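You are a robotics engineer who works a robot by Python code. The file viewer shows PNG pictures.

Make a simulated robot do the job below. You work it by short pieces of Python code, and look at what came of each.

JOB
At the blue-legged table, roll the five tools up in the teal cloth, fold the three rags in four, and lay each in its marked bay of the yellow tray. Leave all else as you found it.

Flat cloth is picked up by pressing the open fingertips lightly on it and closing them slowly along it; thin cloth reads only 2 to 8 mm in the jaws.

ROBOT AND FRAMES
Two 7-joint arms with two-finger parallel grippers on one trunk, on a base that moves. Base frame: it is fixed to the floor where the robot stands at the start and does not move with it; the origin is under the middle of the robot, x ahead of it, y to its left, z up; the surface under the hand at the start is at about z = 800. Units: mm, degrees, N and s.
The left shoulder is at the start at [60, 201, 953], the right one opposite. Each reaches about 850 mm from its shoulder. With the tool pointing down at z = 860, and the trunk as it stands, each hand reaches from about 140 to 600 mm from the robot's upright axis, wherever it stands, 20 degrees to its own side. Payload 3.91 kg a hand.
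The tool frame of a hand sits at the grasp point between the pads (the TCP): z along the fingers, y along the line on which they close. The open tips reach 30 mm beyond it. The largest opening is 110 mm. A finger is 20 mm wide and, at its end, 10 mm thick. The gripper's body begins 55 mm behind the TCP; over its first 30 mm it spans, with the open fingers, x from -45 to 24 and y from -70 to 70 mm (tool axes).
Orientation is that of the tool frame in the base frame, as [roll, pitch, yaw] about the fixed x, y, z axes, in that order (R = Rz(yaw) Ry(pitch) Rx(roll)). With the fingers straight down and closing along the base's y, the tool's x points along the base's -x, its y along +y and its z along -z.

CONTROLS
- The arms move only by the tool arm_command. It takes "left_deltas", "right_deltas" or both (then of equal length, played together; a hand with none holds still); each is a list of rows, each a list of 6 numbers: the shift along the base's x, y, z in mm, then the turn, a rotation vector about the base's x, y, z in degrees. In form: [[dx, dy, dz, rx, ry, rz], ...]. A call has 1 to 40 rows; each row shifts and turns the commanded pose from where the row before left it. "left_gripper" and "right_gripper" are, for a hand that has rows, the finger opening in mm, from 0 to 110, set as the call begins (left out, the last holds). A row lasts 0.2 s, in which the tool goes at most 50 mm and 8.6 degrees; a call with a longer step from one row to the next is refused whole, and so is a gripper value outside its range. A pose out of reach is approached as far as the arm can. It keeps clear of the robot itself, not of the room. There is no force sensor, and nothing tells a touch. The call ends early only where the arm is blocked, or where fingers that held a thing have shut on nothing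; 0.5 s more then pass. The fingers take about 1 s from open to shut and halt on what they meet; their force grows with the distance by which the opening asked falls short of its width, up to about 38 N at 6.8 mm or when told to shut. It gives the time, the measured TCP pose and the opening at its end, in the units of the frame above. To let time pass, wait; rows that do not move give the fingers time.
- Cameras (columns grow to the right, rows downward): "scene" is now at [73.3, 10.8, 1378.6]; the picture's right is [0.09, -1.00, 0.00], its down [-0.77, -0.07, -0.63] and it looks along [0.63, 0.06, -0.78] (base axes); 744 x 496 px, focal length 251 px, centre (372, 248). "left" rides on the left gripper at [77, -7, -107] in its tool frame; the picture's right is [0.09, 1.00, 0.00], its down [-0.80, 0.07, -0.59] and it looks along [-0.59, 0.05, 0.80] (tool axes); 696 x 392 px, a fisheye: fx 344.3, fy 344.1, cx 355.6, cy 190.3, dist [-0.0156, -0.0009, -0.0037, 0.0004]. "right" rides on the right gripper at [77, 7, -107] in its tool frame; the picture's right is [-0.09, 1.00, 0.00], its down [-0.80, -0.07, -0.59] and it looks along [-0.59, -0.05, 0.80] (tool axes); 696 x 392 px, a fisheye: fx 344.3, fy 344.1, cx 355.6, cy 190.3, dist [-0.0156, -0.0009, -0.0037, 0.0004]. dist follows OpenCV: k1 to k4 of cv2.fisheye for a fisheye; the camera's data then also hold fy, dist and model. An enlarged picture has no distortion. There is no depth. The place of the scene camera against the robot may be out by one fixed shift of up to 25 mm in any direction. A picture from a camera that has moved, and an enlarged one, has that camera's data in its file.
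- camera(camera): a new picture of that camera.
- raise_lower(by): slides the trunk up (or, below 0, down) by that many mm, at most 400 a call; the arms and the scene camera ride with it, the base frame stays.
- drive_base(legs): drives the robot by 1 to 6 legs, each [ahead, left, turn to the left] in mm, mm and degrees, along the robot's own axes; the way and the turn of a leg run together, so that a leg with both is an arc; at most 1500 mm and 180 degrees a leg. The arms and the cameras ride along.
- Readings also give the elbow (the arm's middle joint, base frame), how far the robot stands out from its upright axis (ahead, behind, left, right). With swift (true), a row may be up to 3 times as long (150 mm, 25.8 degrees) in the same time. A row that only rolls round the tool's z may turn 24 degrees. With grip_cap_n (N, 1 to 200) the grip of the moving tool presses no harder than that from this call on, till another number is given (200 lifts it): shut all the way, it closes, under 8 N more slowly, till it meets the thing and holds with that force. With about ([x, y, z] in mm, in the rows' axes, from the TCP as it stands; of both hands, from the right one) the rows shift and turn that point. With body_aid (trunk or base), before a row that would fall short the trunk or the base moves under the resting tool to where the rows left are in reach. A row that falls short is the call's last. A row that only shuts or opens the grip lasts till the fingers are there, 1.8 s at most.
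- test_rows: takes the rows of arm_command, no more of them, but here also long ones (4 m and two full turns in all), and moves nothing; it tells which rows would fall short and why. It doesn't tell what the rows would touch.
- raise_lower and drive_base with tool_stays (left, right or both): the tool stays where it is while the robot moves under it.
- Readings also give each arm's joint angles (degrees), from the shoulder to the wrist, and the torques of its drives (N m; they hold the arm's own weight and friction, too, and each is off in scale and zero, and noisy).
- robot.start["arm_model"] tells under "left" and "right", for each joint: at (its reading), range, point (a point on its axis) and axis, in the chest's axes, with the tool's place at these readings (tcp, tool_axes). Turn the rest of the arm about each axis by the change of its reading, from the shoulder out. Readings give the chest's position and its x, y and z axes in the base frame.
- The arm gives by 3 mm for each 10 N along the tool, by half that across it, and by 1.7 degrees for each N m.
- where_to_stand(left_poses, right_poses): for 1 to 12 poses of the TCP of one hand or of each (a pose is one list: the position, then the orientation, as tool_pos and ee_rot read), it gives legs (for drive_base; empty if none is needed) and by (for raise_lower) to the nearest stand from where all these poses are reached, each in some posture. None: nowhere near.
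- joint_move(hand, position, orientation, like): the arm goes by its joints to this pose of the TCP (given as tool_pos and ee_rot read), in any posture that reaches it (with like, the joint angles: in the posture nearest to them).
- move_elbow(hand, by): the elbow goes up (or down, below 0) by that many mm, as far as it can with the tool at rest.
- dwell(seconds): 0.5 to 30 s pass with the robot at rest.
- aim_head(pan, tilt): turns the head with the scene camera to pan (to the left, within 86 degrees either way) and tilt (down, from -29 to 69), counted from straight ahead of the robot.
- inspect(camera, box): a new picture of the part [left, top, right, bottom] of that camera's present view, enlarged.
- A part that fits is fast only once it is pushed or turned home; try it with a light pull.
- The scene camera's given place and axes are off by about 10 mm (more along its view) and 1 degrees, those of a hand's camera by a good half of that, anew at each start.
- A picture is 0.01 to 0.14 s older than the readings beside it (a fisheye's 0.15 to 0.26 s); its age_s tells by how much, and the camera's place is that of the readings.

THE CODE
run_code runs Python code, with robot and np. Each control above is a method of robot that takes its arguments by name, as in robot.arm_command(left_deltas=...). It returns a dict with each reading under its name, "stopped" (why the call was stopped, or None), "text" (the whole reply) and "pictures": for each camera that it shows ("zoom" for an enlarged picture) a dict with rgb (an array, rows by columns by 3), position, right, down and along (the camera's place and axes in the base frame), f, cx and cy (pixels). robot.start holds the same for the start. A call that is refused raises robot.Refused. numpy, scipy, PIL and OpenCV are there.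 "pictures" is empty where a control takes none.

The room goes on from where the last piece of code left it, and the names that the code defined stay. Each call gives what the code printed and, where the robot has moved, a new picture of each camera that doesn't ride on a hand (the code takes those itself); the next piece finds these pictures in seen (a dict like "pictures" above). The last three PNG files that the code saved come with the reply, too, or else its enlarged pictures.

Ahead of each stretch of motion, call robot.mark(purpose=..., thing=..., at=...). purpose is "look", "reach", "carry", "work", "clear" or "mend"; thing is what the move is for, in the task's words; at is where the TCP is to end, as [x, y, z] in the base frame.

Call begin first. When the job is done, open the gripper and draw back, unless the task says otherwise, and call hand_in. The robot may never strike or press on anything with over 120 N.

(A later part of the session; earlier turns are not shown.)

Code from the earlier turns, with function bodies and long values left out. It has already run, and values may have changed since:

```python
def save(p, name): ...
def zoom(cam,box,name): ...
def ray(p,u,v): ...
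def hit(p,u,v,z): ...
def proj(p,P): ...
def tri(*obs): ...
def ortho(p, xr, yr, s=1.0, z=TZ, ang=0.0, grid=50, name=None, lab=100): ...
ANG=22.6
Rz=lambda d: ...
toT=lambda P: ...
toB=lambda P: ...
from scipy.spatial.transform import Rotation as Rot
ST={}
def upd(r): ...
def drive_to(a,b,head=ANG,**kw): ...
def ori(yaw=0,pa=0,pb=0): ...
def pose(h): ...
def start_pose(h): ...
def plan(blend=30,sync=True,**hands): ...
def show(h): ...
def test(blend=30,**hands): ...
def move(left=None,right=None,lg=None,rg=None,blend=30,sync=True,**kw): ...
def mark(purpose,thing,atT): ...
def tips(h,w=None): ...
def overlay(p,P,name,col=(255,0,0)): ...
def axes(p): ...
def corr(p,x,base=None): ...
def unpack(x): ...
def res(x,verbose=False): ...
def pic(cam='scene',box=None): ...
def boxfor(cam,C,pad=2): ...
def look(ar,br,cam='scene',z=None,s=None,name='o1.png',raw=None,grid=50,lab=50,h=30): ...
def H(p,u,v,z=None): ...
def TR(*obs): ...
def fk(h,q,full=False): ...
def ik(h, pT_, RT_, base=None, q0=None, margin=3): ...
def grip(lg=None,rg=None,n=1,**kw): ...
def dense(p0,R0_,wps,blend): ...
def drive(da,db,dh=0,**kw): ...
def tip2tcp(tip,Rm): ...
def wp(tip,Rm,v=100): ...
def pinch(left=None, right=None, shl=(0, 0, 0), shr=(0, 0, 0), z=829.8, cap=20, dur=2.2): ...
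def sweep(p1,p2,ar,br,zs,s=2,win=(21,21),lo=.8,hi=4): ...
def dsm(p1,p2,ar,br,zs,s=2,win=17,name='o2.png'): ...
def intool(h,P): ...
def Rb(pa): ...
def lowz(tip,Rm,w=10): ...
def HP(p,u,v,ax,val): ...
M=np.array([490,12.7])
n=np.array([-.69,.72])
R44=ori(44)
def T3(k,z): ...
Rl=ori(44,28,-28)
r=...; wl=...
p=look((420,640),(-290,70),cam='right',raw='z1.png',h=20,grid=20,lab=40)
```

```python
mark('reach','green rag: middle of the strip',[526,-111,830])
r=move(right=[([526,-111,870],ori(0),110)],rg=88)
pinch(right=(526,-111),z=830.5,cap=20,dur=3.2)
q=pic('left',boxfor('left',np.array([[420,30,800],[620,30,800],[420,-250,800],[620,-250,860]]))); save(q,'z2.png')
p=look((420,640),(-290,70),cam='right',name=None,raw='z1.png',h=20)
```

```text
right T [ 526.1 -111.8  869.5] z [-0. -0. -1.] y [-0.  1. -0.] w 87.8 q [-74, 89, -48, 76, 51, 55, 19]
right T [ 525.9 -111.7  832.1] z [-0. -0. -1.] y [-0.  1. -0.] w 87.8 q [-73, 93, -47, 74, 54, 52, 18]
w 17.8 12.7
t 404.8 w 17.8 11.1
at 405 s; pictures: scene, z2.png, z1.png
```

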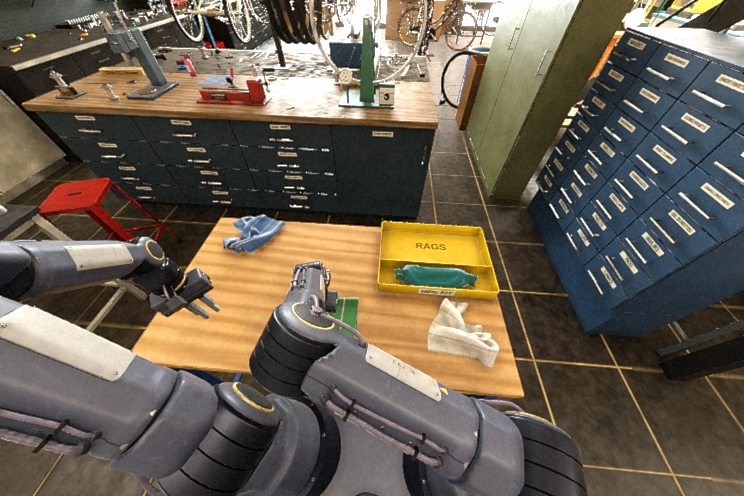

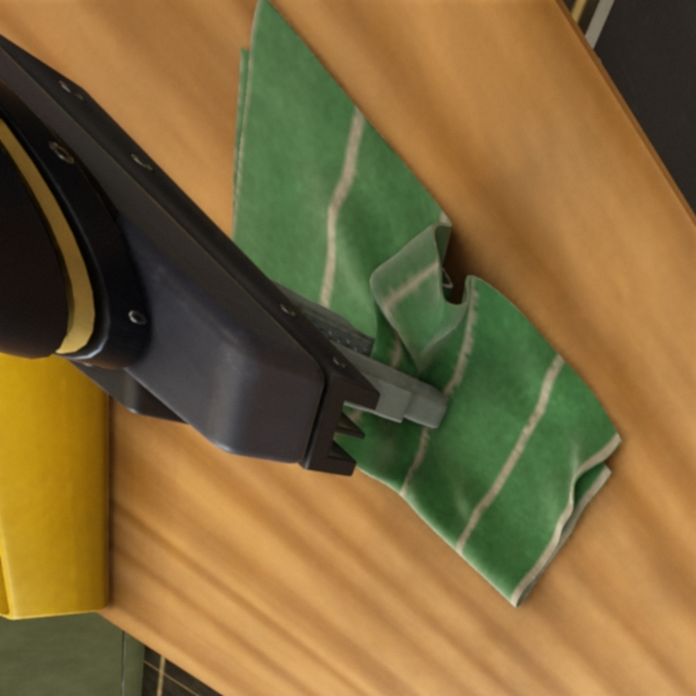

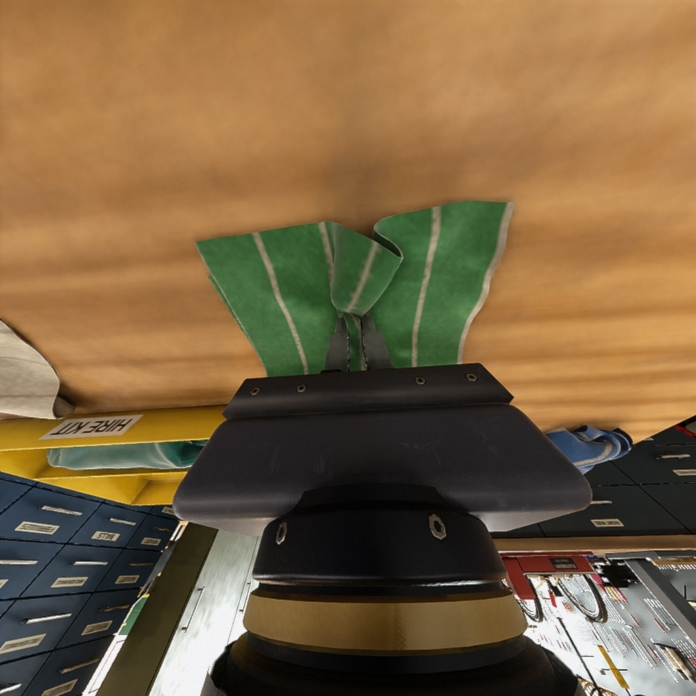

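```python
save(pic('right',[290,40,450,200]),'z1.png')
q=pic('left',boxfor('left',np.array([[440,-70,800],[610,-70,800],[440,-150,850],[610,-150,860]]))); save(q,'z2.png')
```

```text
at 405 s; pictures: z1.png, z2.png
```

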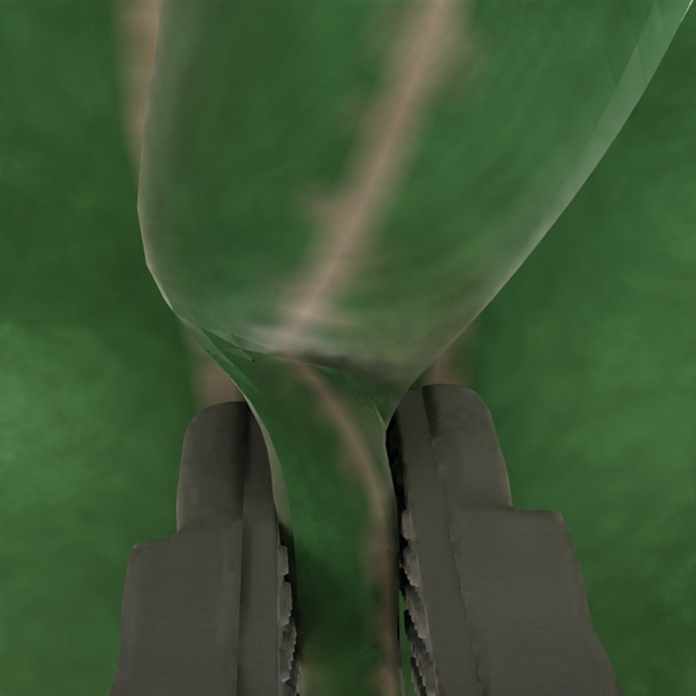

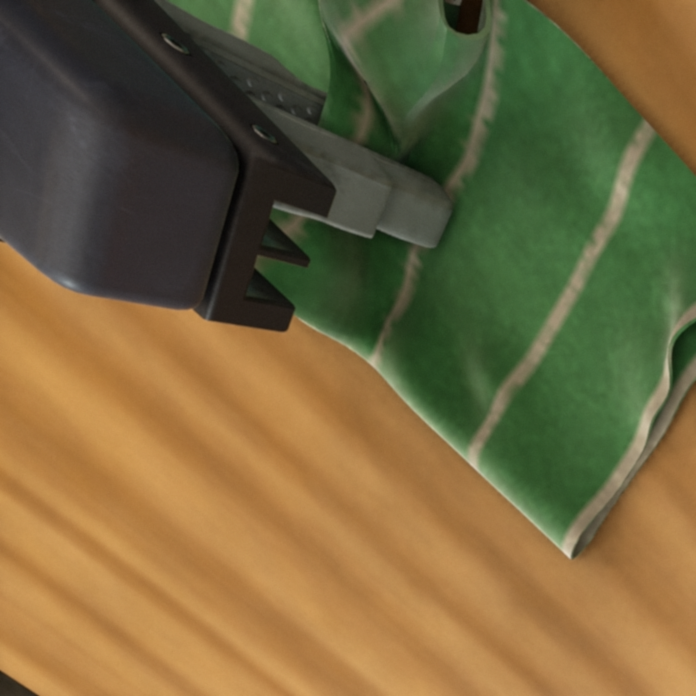

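```python
wr=[([528,-113,900],ori(0),80),([545,-135,975],ori(10),110)]
mark('work','green rag: second fold',wr[-1][0])
r=move(right=wr,blend=20)
q=pic('left',boxfor('left',np.array([[440,-60,820],[640,-60,820],[440,-200,1000],[640,-200,1000]]))); save(q,'z2.png')
save(pic('right',[180,0,560,260]),'z1.png')
```

```text
right T [ 544.9 -135.4  974.9] z [-0. -0. -1.] y [-0.17  0.99  0.  ] w 8.9 q [-75, 77, -54, 78, 44, 64, 9]
at 407 s; pictures: scene, z2.png, z1.png
```

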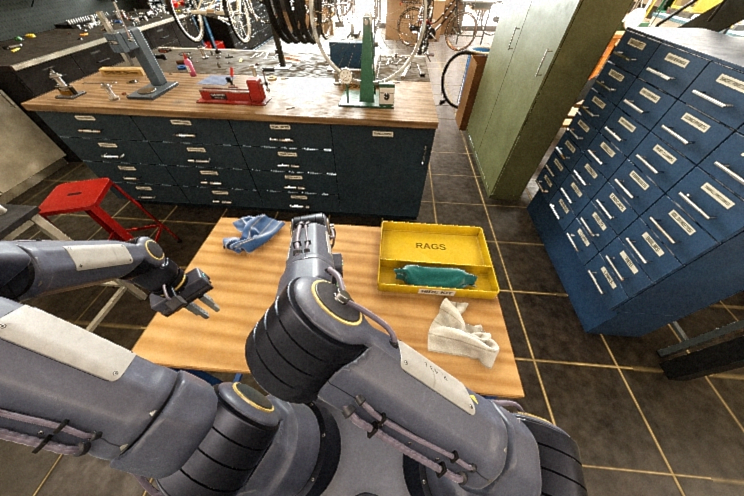

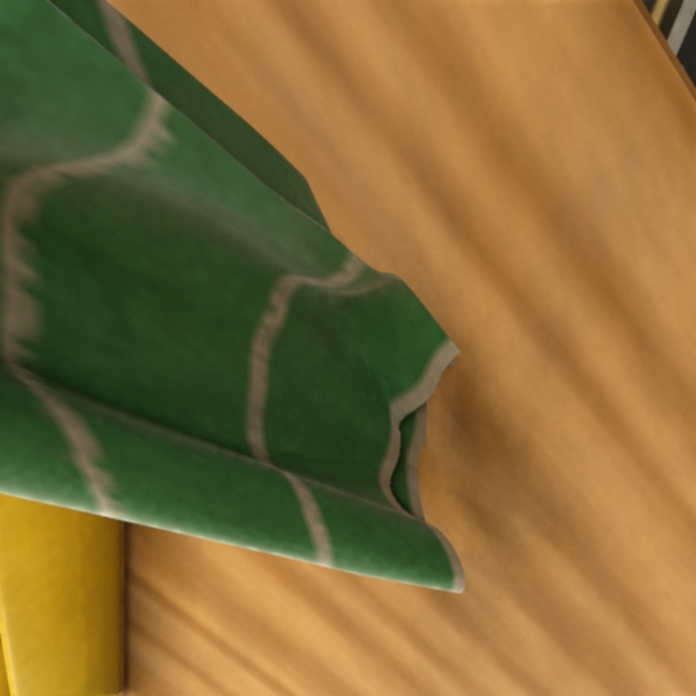

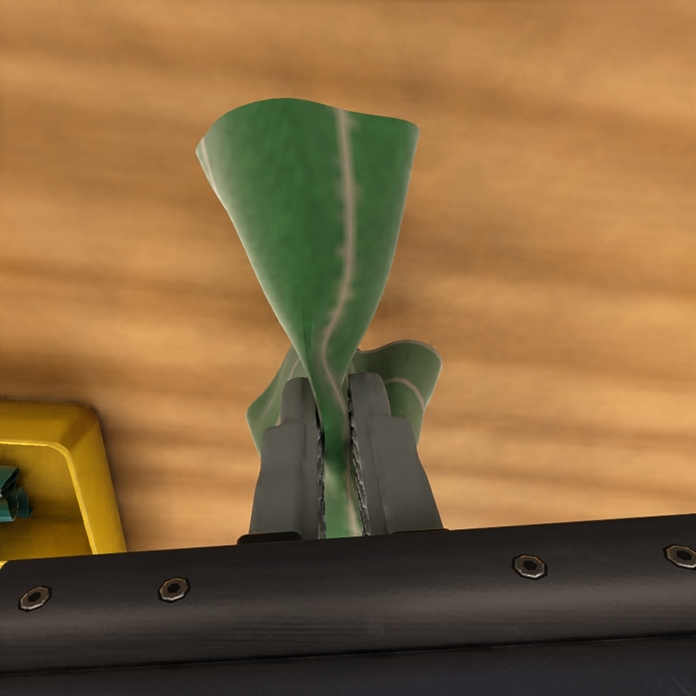

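```python
print(boxfor('left',np.array([[440,-60,820],[640,-60,820],[440,-200,1000],[640,-200,1000]])))
save(pic('left'),'z1.png')
save(pic('left',[0,0,300,200]),'z2.png')
```

```text
[0, 0, 219, 76]
at 408 s; pictures: z1.png, z2.png
```

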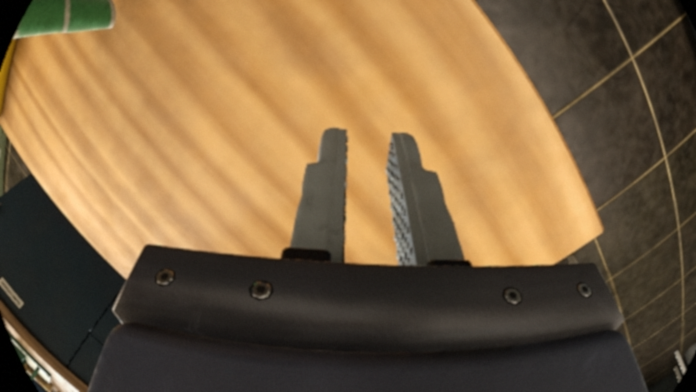

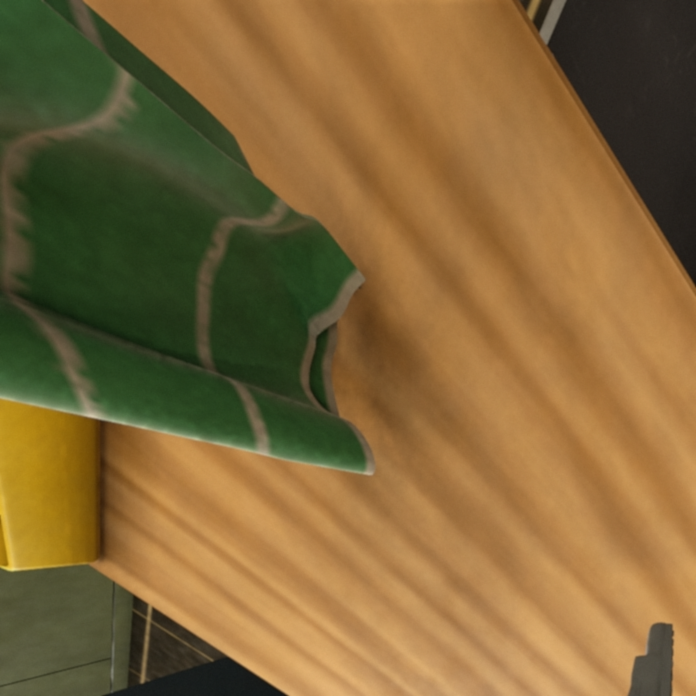

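```python
bt=-576
wr=[wp([600,-300,985],ori(55),170),wp([700,-480,985],Rb(8)@ori(90),170)]
wr2=[wp([870,bt,975],Rb(25)@ori(90),150),wp([885,bt,915],Rb(25)@ori(90),80),wp([845,bt,865],Rb(22)@ori(90),80),wp([805,bt,825],Rb(20)@ori(90),60)]
test(right=wr+wr2)
mark('carry','green rag',wr2[-1][0])
r=move(right=wr,blend=40)
P=pose('right')[0]
save(pic('scene',boxfor('scene',np.array([P+[0,100,20],P+[0,-100,20],P+[0,100,-160],P+[0,-100,-160]]))),'z1.png')
save(pic('right',[180,0,560,260]),'z2.png')
```

```text
31 rows: every row is in reach
right T [ 695.5 -481.  1014.3] z [ 0.14 -0.   -0.99] y [-0.99  0.   -0.14] w 3.5 q [-33, 50, -46, 85, 17, 49, -100]
at 412 s; pictures: scene, z1.png, z2.png
```

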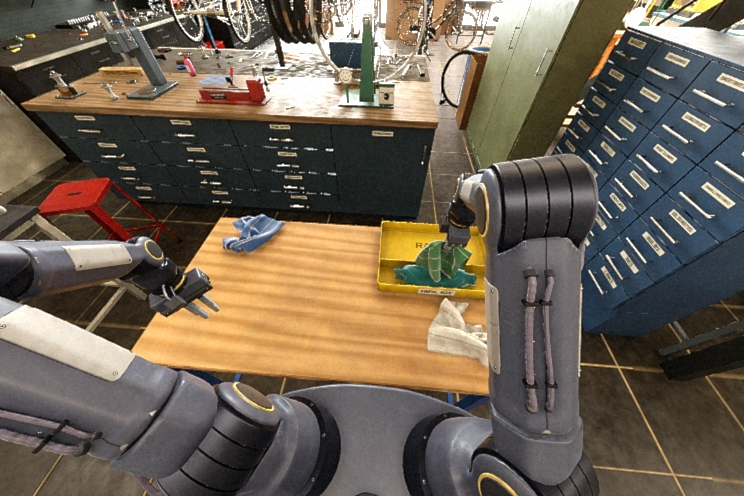

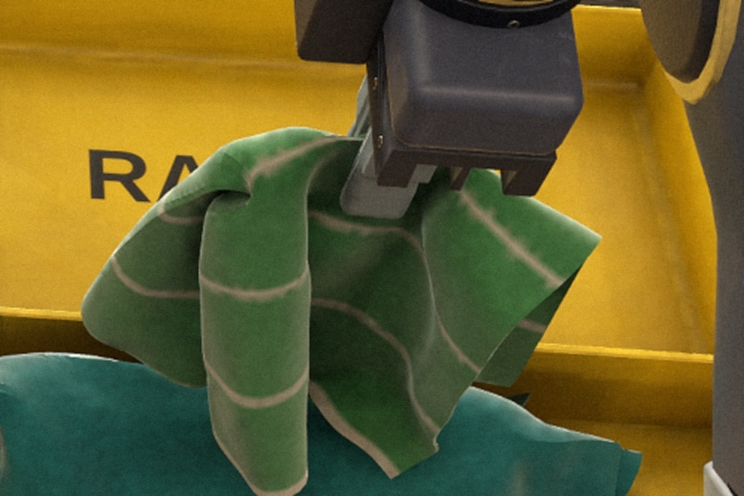

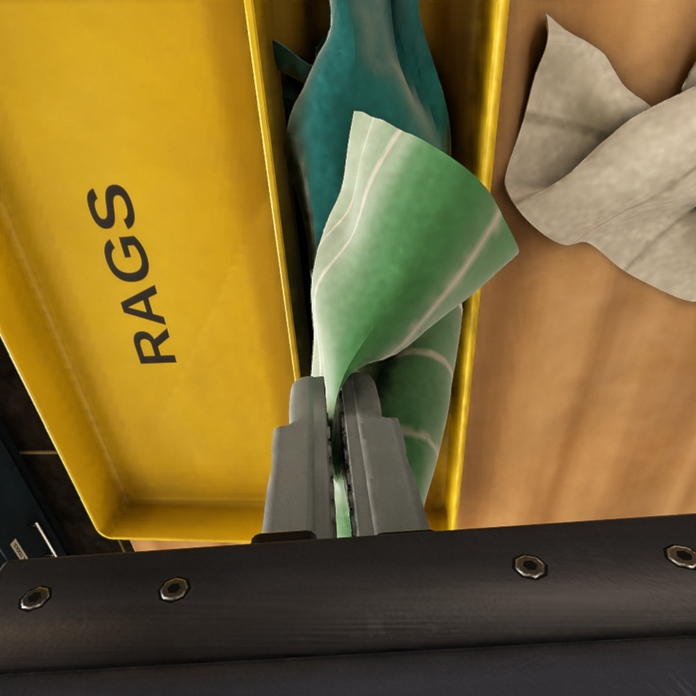

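```python
def RT(pa,pb): return Rb(pa)@ori(0,0,pb)
for pa in (6,10,14):
    wr=[wp([790,-420,988],Rb(pa)@ori(45),150),wp([838,-365,975],RT(pa+2,8),120),wp([838,-375,935],RT(pa+2,12),90),wp([838,-430,905],RT(pa,18),100),wp([838,-520,868],RT(pa,23),100),wp([838,-580,838],RT(pa,25),80)]
    test(right=wr+[wp([838,-600,822],RT(pa,25),60)],blend=25)
```

```text
Traceback (most recent call last):
  File "code7", line 35, in plan
    D={h:dense(*start_pose(h),w,blend) for h,w in hands.items() if w}
                ~~~~~~~~~~^^^
  File "code7", line 12, in start_pose
    p,Rm=pose(h)
         ~~~~^^^
  File "code7", line 9, in pose
    return toT(ST[h+'_tool_pos']), RT.T@Rot.from_euler('xyz',ST[h+'_ee_rot'],degrees=True).as_matrix()
           ~~~^^^^^^^^^^^^^^^^^^^
  File "code5", line 5, in <lambda>
    toT=lambda P: np.asarray(P,float)@RT
                  ~~~~~~~~~~~~~~~~~~~^~~
ValueError: matmul: Input operand 1 does not have enough dimensions (has 0, gufunc core with signature (n?,k),(k,m?)->(n?,m?) requires 1)
at 412 s; pictures: none, as the robot has not moved
```

```python
RT=Rot.from_euler('z',ANG,degrees=True).as_matrix(); show('right')
def RL2(pa,pb): return Rb(pa)@ori(0,0,pb)
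for pa in (6,10,14):
    wr=[wp([790,-420,988],Rb(pa)@ori(45),150),wp([838,-365,975],RL2(pa+2,8),120),wp([838,-375,935],RL2(pa+2,12),90),wp([838,-430,905],RL2(pa,18),100),wp([838,-520,868],RL2(pa,23),100),wp([838,-580,838],RL2(pa,25),80)]
    test(right=wr+[wp([838,-600,822],RL2(pa,25),60)],blend=25)
```

```text
right T [ 695.5 -481.  1014.3] z [ 0.14 -0.   -0.99] y [-0.99  0.   -0.14] w 3.5 q [-33, 50, -46, 85, 17, 49, -100]
30 rows: right hand would fall short: row 27, 29 (row 27: joint 4 at its end (1 is at the shoulder); short by 8.0 mm and 0.0 degrees; no clear posture reaches the last pose from here; it does with the base 100.0 mm ahead and 0.0 to the left; it does with the tool turned by [12.0, -25.0, -13.0] degrees about the base axes; with body_aid the robot looks for a place from which the rows are in reach)
30 rows: every row is in reach
30 rows: every row is in reach
at 412 s; pictures: scene
```

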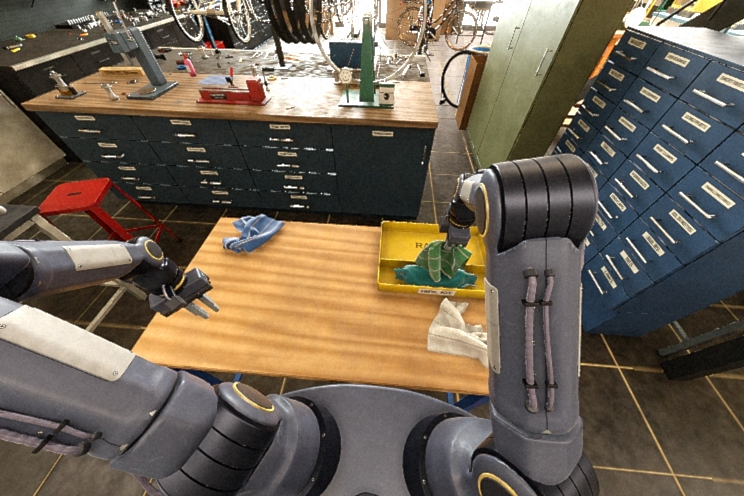

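```python
pa=11
wr=[wp([790,-420,988],Rb(pa)@ori(45),150),wp([835,-365,975],RL2(pa,8),120),wp([835,-375,935],RL2(pa,12),90),wp([835,-430,905],RL2(pa,18),100),wp([835,-520,868],RL2(pa,23),100)]
r=move(right=wr,blend=25)
p=look((730,950),(-640,-300),raw='z1.png',h=100,name=None)
save(pic('right'),'z2.png')
```

```text
right T [ 829.3 -532.3  895.2] z [ 0.17  0.39 -0.9 ] y [-0.07  0.92  0.38] w 3.5 q [-1, 78, -43, 38, 52, 67, -32]
at 418 s; pictures: scene, z1.png, z2.png
```

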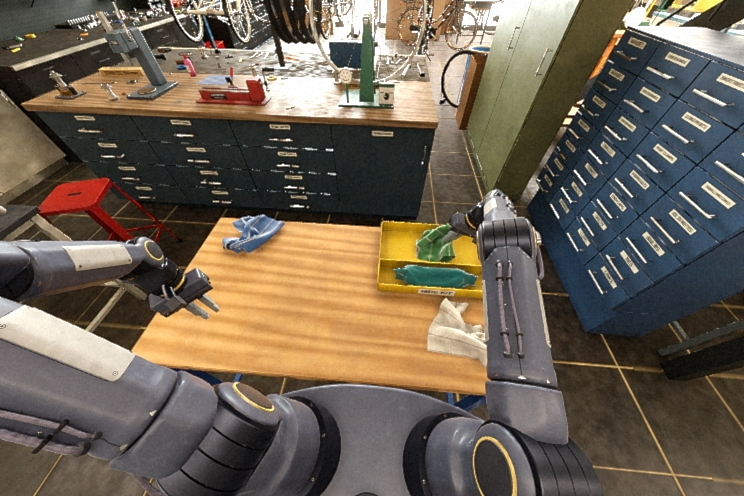

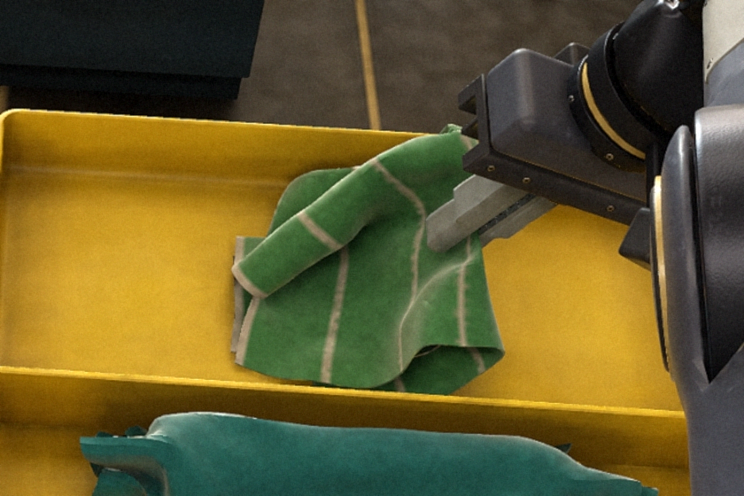

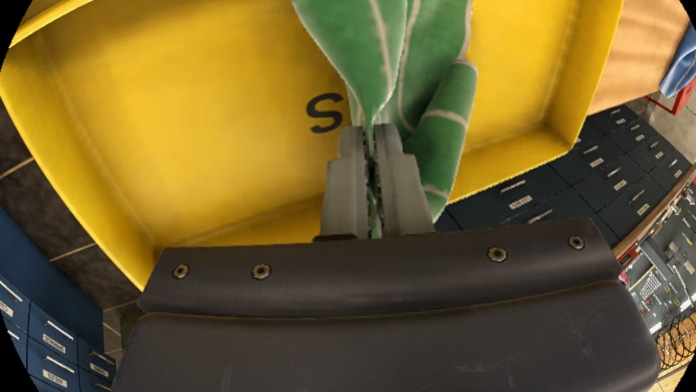

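```python
wr=[wp([832,-490,930],RL2(pa,12),120),wp([815,-480,995],Rb(pa)@ori(20),140),wp([700,-490,1005],Rb(8)@ori(90),140)]
wl=[wp([560,-80,1030],ori(75,0,-35),220),wp([695,-350,1070],Rb(8)@ori(90,0,-55),200)]
test(left=wl,right=wr,blend=40)
mark('mend','green rag: hold both ends of the fold',wr[-1][0])
r=move(left=wl,right=wr,lg=50,blend=40,sync=False)
P=pose('right')[0]
ps=pic('scene',boxfor('scene',np.array([P+[0,130,20],P+[0,-100,20],P+[0,130,-160],P+[0,-100,-160]]))); save(ps,'z1.png')
pl=pic('left',[200,0,520,260]); save(pl,'z2.png')
```

```text
16 rows: every row is in reach
left T [ 693.6 -326.3 1086.9] z [ 0.08 -0.82 -0.57] y [-0.99  0.   -0.14] w 49.7 q [10, 50, 32, 82, 14, 42, 84]
right T [ 694.4 -490.8 1034.8] z [ 0.14 -0.   -0.99] y [-0.99 -0.   -0.14] w 3.5 q [-33, 47, -46, 84, 16, 51, -100]
at 422 s; pictures: scene, z1.png, z2.png
```

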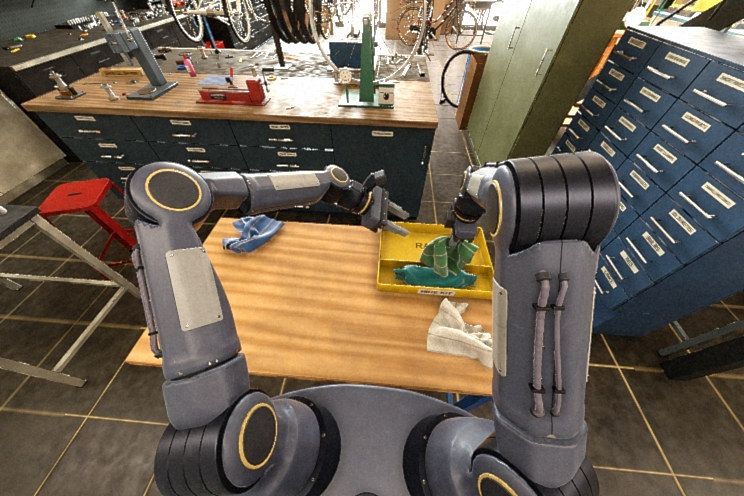

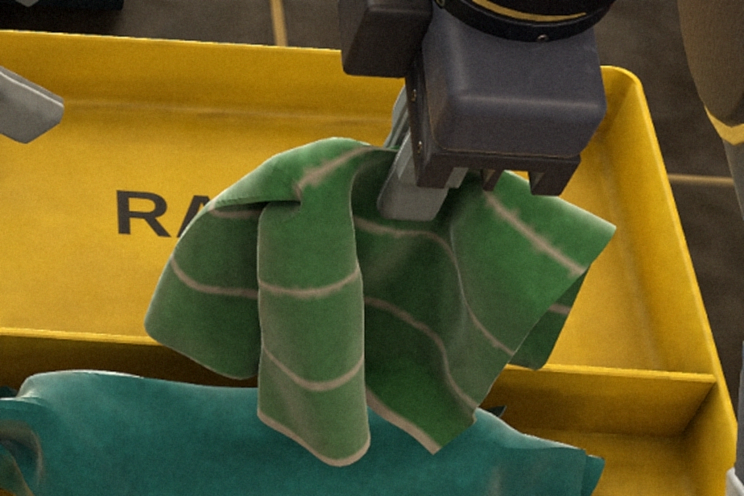

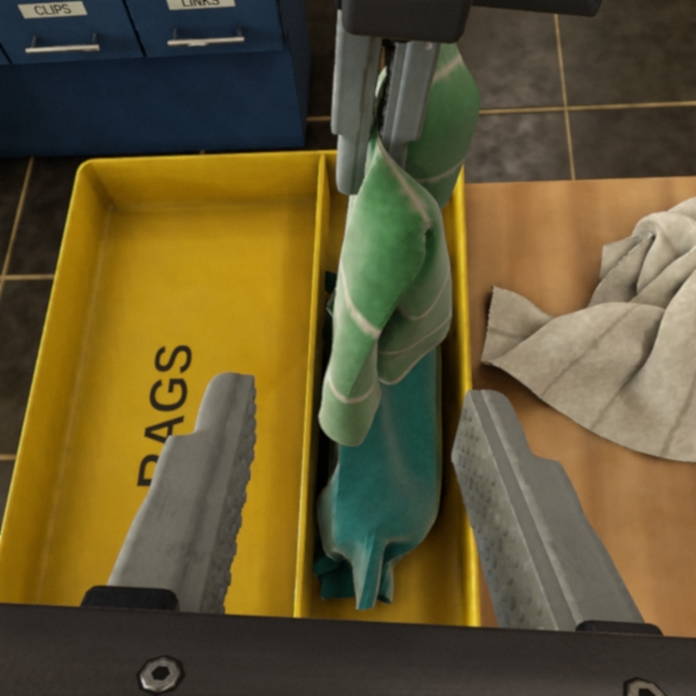

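```python
print('kink',TR((ps,299,200),(pl,428,230)))
print('far tube stripe1',TR((ps,208,209),(pl,374,336)))
print('far tube stripe2',TR((ps,172,260),(pl,352,402)))
print('far tube end',TR((ps,146,328),(pl,348,444)))
print('near tube end',TR((ps,260,412),(pl,388,384)))
print('near tube s1',TR((ps,259,282),(pl,405,317)))
pl2=pic('left',[290,40,430,180]); save(pl2,'z2.png')
ps2=pic('scene',boxfor('scene',np.array([[690,-390,1050],[690,-520,1050],[690,-390,940],[690,-520,940]]))); save(ps2,'z1.png')
```

```text
kink (array([ 674.3, -446.1, 1024.3]), [1.1, 1.1])
far tube stripe1 (array([ 693.7, -420.7,  994.2]), [1.7, 1.7])
far tube stripe2 (array([ 705.1, -414.8,  948.1]), [1.2, 1.2])
far tube end (array([ 709.8, -413.4,  897. ]), [2.2, 2.2])
near tube end (array([ 688.9, -464.1,  872. ]), [1.9, 1.9])
near tube s1 (array([ 680.6, -444.5,  970. ]), [2.8, 2.8])
at 422 s; pictures: z2.png, z1.png
```

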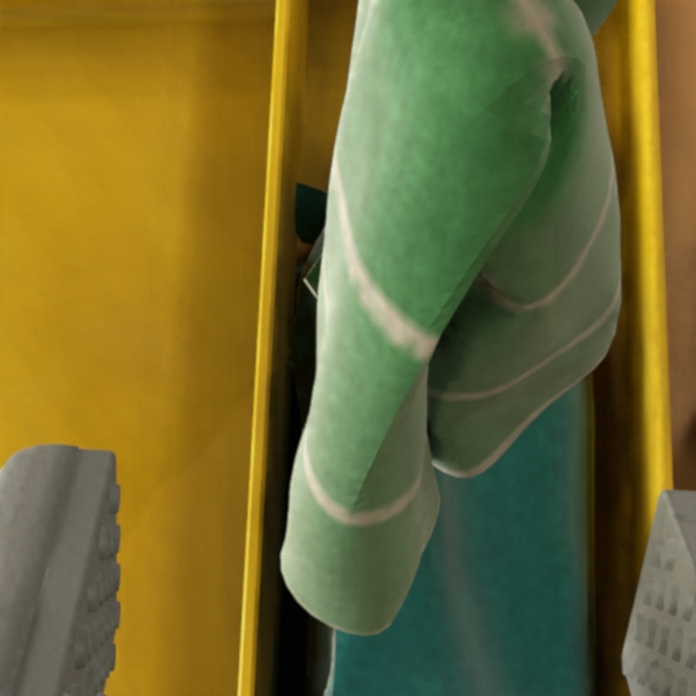

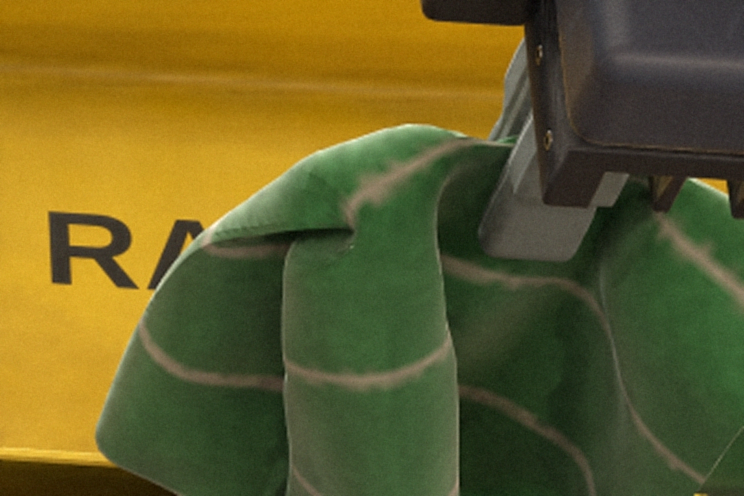

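```python
Rg=Rb(8)@ori(90,0,-70); K=np.array([680,-446,1024.])
tip=K+13*Rg[:,2]
wl=[wp(tip-45*Rg[:,2],Rg,110),wp(tip,Rg,70)]
mark('mend','green rag: closed end of the fold',wl[-1][0])
r=move(left=wl,blend=15)
if not r['bad']:
    grip(lg=0,n=6,grip_cap_n=20)
    save(pic('left',[250,20,470,200]),'z3.png')
    if ST['left_grip_width']>0.8:
        Re=Rb(8)@ori(90,0,-52)
        r=move(left=[wp(np.array([693.5,-425,1042])+13*Re[:,2],Re,50)])
P=pose('right')[0]
ps=pic('scene',boxfor('scene',np.array([P+[0,130,20],P+[0,-100,20],P+[0,130,-160],P+[0,-100,-160]]))); save(ps,'z1.png')
save(pic('right',[180,0,560,260]),'z2.png')
```

```text
left T [ 679.8 -430.8 1029.6] z [ 0.05 -0.94 -0.34] y [-0.99 -0.   -0.15] w 49.7 q [12, 71, 44, 80, 19, 29, 70]
t 427.8 w 3.5 3.5
left T [ 691.  -418.9 1050.6] z [ 0.08 -0.8  -0.6 ] y [-0.99  0.01 -0.14] w 3.5 q [-3, 58, 26, 78, 14, 34, 88]
at 430 s; pictures: scene, z3.png, z1.png, z2.png
```

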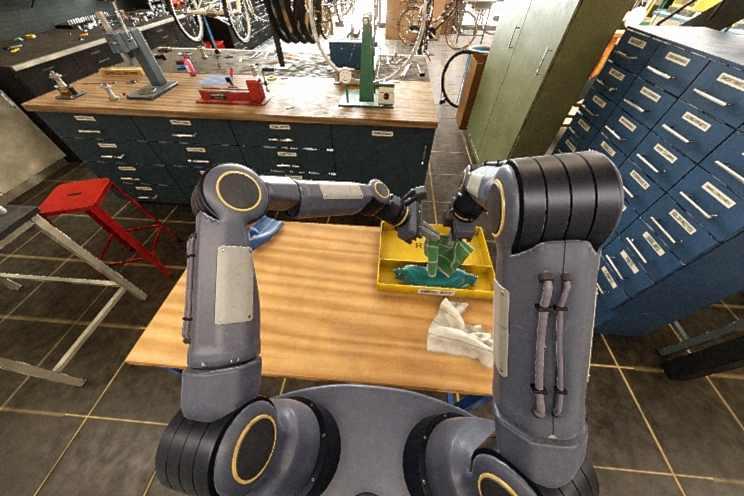

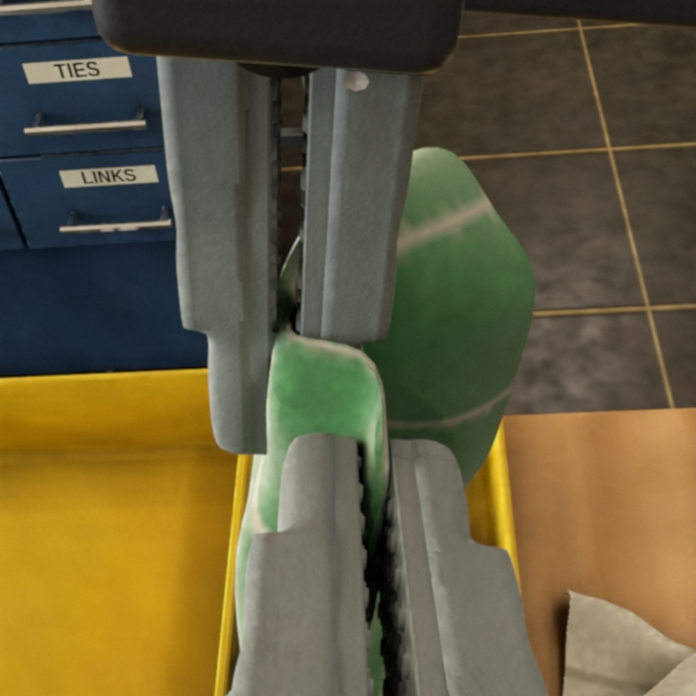

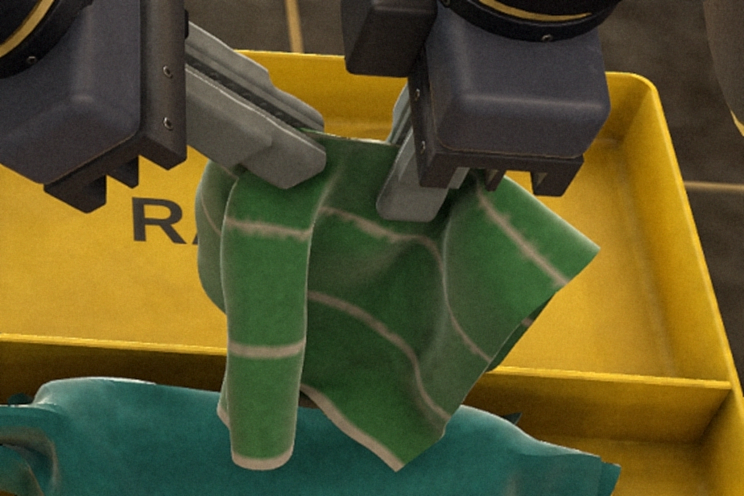

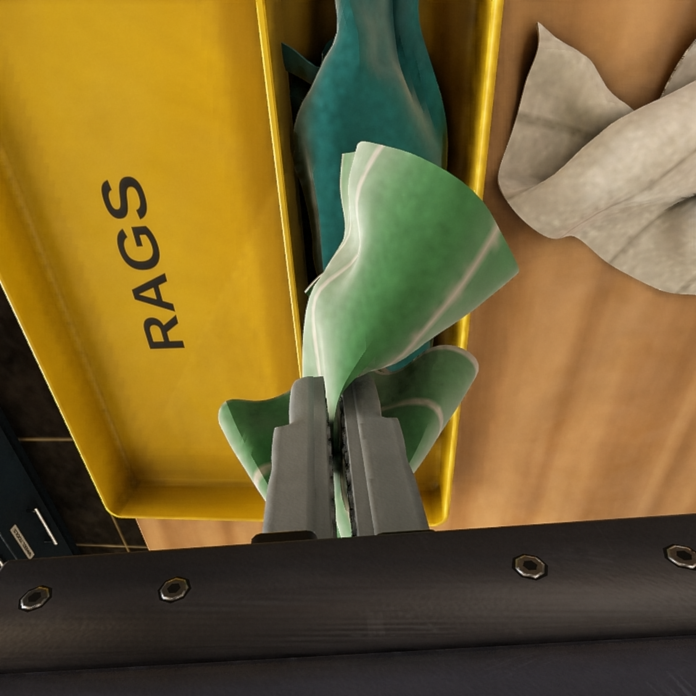

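```python
P0,R0r=start_pose('right')
mark('mend','green rag: slide to the open end of the fold',P0+[0,-46,6])
grip(rg=0,n=3,grip_cap_n=1.5)
r=move(right=[(P0+[0,-18,1],None,25)])
ps=pic('scene',boxfor('scene',np.array([P+[0,130,20],P+[0,-120,20],P+[0,130,-160],P+[0,-120,-160]]))); save(ps,'z1.png')
save(pic('left',[250,20,470,200]),'z2.png'); show('left')
```

```text
t 430.7 w 3.5 3.8
right T [ 695.4 -507.2 1036. ] z [ 0.14  0.01 -0.99] y [-0.99  0.   -0.14] w 3.8 q [-31, 46, -46, 84, 16, 51, -102]
left T [ 691.5 -415.9 1051.6] z [ 0.08 -0.79 -0.6 ] y [-0.99  0.   -0.14] w 3.5 q [-3, 58, 26, 78, 14, 34, 89]
at 432 s; pictures: scene, z1.png, z2.png
```

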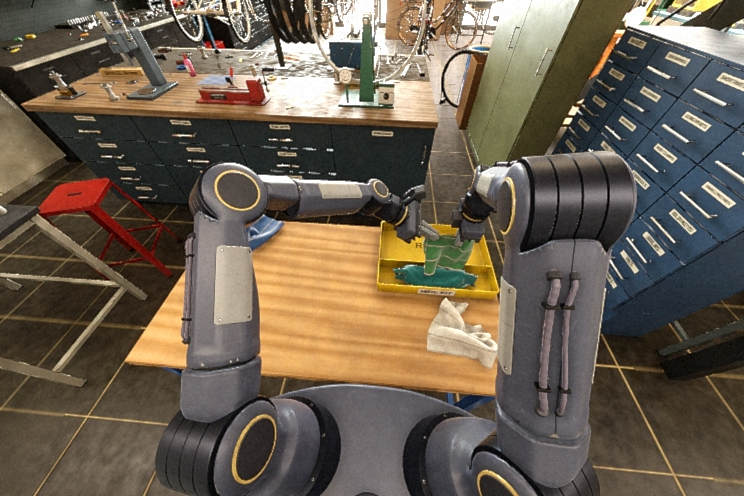

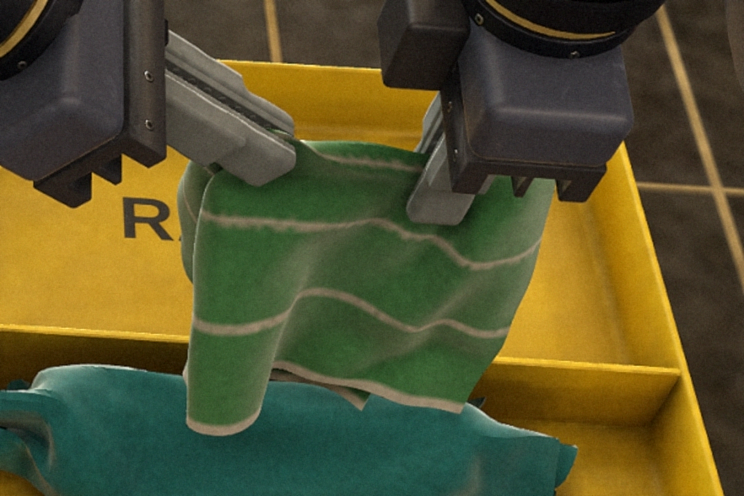

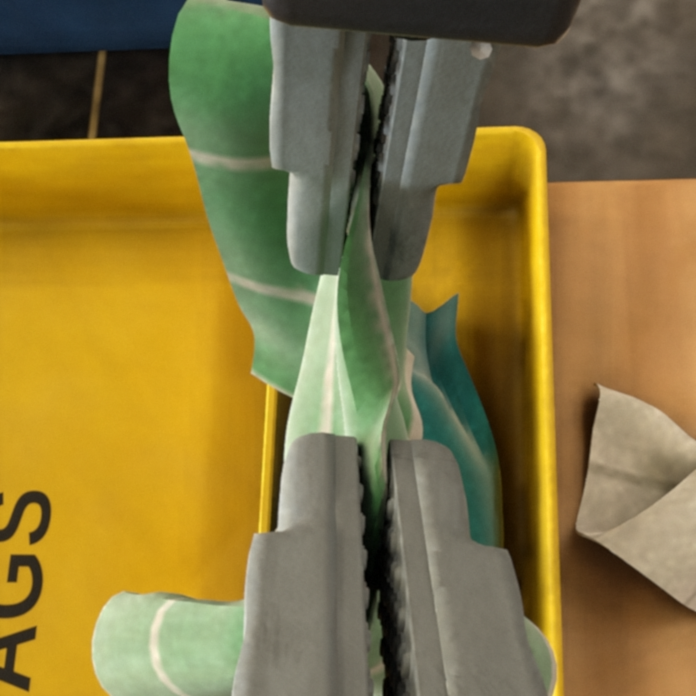

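```python
r=move(right=[(P0+[0,-46,4],None,30)])
grip(rg=0,n=1,grip_cap_n=20)
ps=pic('scene',boxfor('scene',np.array([P+[0,130,20],P+[0,-120,20],P+[0,130,-160],P+[0,-120,-160]]))); save(ps,'z1.png')
save(pic('left',[230,20,510,260]),'z2.png'); save(pic('right',[180,0,560,260]),'z3.png'); show('left')
```

```text
right T [ 695.8 -537.1 1038.5] z [ 0.14  0.   -0.99] y [-0.99  0.   -0.14] w 3.2 q [-29, 45, -47, 83, 16, 52, -106]
t 435.0 w 3.5 2.7
left T [ 692.5 -413.8 1052.3] z [ 0.08 -0.79 -0.6 ] y [-0.99  0.   -0.14] w 3.5 q [-3, 58, 26, 78, 14, 34, 89]
at 436 s; pictures: scene, z1.png, z2.png, z3.png
```

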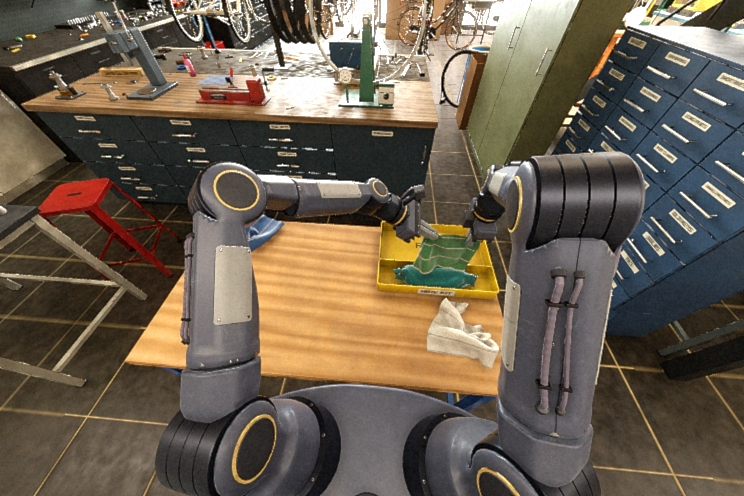

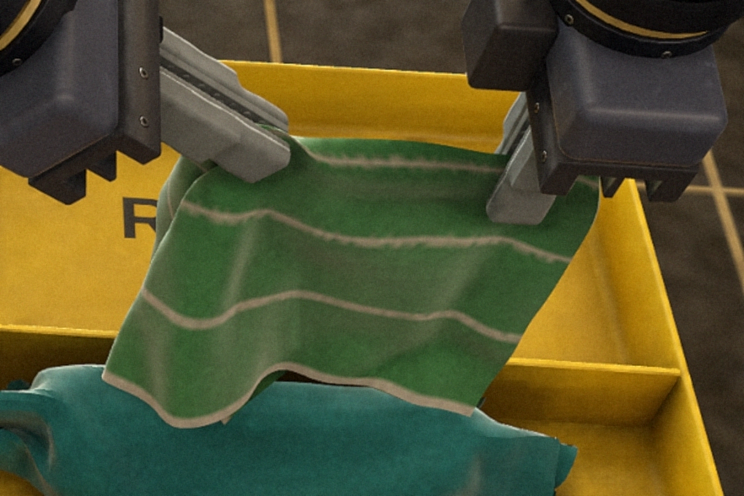

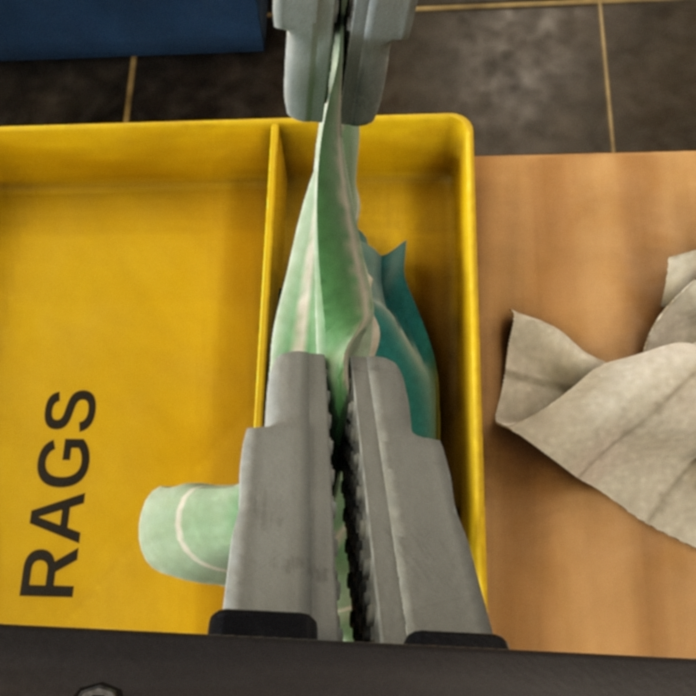

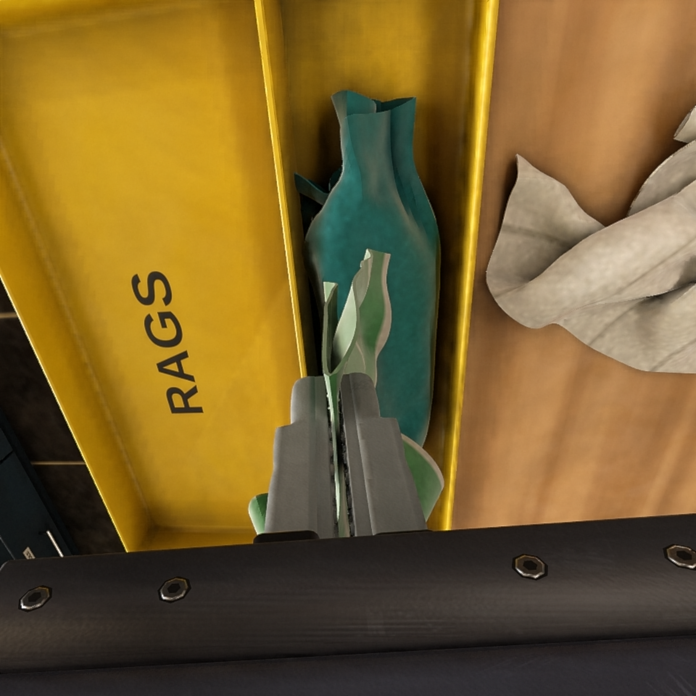

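```python
pr,Rr=start_pose('right'); pl_,Rl_=start_pose('left')
tipr=pr+30*Rr[:,2]; tipl=pl_+30*Rl_[:,2]; print(tipr,tipl)
off=Rb(8).T@(tipl-tipr); print(off)
def pair(a,b,z,pa,v,lean=-52,off=off):
    t=np.array([a,b,z],float); return wp(t+Rb(pa)@off,Rb(pa)@ori(90,0,lean),v), wp(t,Rb(pa)@ori(90),v)
bt=-627
W=[pair(820,-600,1000,28,150),pair(872,bt,965,40,120),pair(878,bt,918,40,80),pair(850,bt,878,30,70),pair(820,bt,838,21,60)]
wl=[w[0] for w in W]; wr=[w[1] for w in W]
test(left=wl,right=wr,blend=20)
for w in wl: 
    tcp,Rm=w[0],w[1]; P_=np.array([tcp+Rm@np.array([x,y,z]) for x in(-45,24) for y in(-70,70) for z in(-55,-85)]); print(P_[P_[:,2].argmin()].round(), (tcp+30*Rm[:,2]).round())
pz=look((620,760),(-680,-300),name=None,raw='z1.png',h=50)
```

```text
[ 700. -536. 1009.] [ 694.61388572 -435.2441398  1034.0742913 ]
[ -1.84403012 100.7558602   25.57987225]
18 rows: every row is in reach
[ 737. -405. 1004.] [ 806. -499. 1022.]
[ 790. -432.  951.] [ 854. -526.  983.]
[ 796. -432.  904.] [ 860. -526.  936.]
[ 767. -432.  879.] [ 836. -526.  899.]
[ 738. -432.  852.] [ 809. -526.  861.]
at 436 s; pictures: scene, z1.png
```

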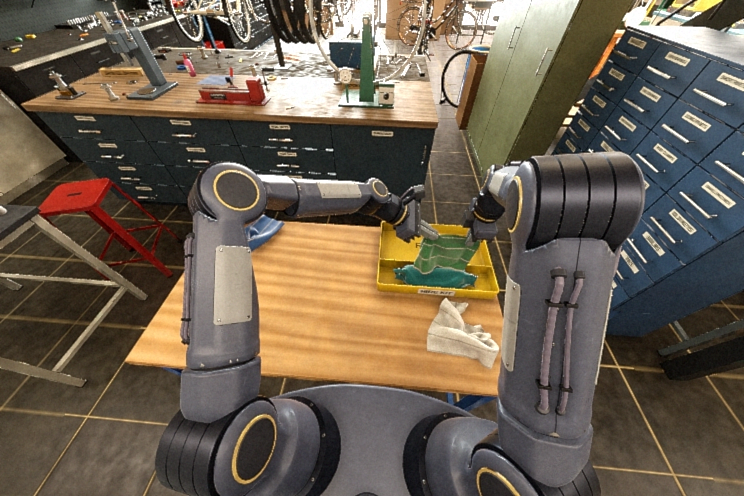

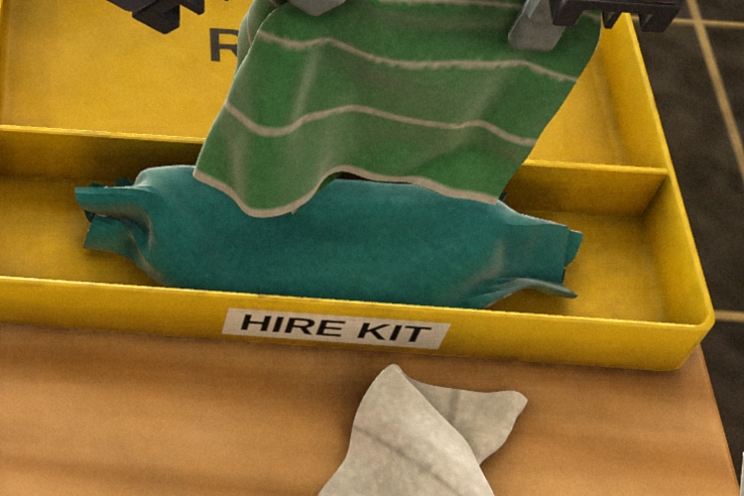

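```python
mark('carry','green rag',wr[-1][0])
r=move(left=wl[:4],right=wr[:4],blend=20)
p=look((730,950),(-680,-440),raw='z1.png',h=100,name=None)
save(pic('right',[130,0,560,260]),'z2.png'); save(pic('left',[130,0,560,300]),'z3.png')
```

```text
left T [ 826.7 -505.2  915. ] z [ 0.31 -0.79 -0.53] y [-0.86  0.01 -0.51] w 3.5 q [-12, 96, 29, 28, 8, 32, 67]
right T [ 834.6 -629.1  903.2] z [ 0.5   0.   -0.87] y [-0.87  0.   -0.5 ] w 2.7 q [1, 64, -29, 62, 30, 25, -126]
at 439 s; pictures: scene, z1.png, z2.png, z3.png
```

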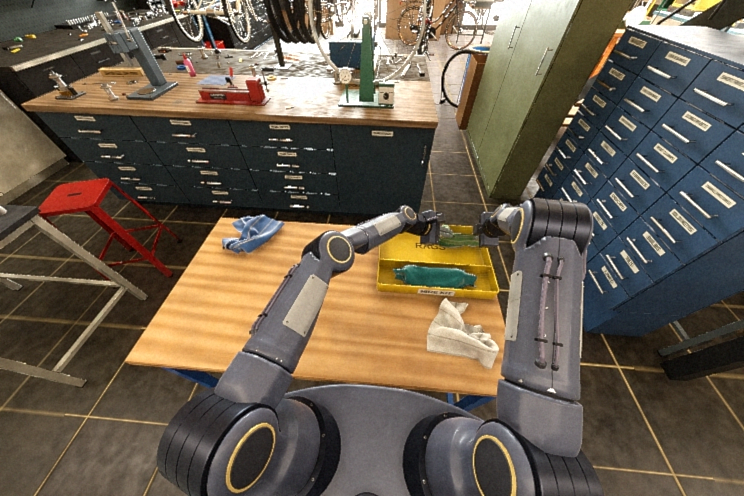

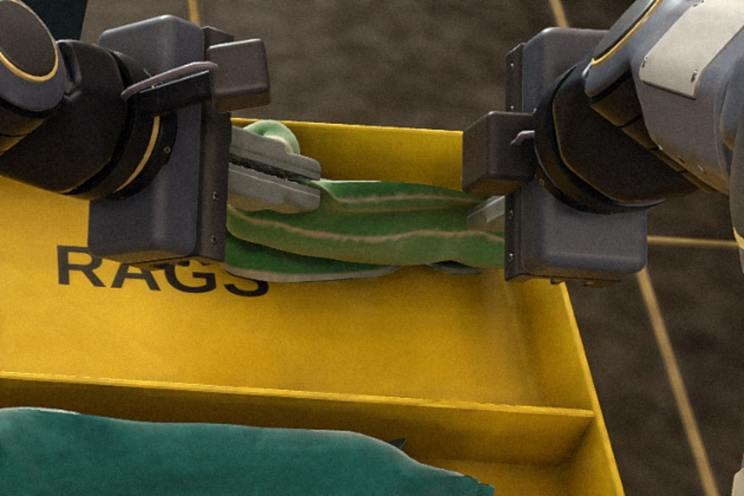

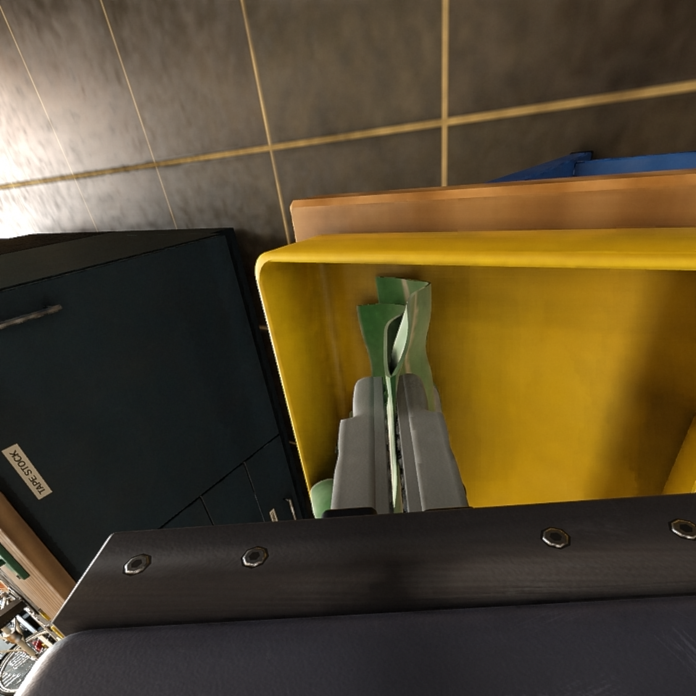

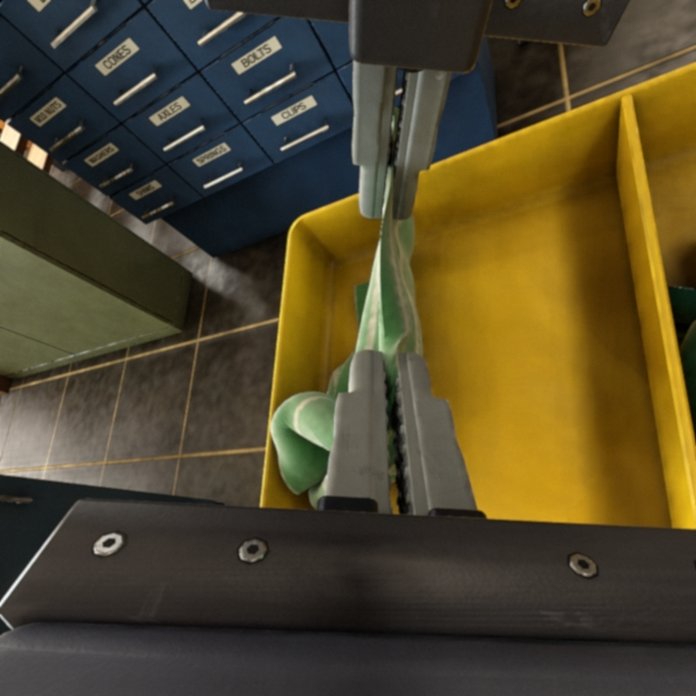

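```python
print([H(p,u,v,804) for u,v in[(228,270),(300,281),(400,267),(430,265),(475,273)]])
p2=pic('scene',boxfor('scene',np.array([[830,-480,803],[900,-660,803],[830,-660,803],[900,-480,880]]))); save(p2,'z1.png')
pr2=pic('right',[300,60,440,200]); save(pr2,'z2.png')
```

```text
[array([ 856.7, -511.4,  804. ]), array([ 852.2, -550.7,  804. ]), array([ 867.5, -607.8,  804. ]), array([ 870.5, -624.8,  804. ]), array([ 866.8, -649. ,  804. ])]
at 439 s; pictures: z1.png, z2.png
```

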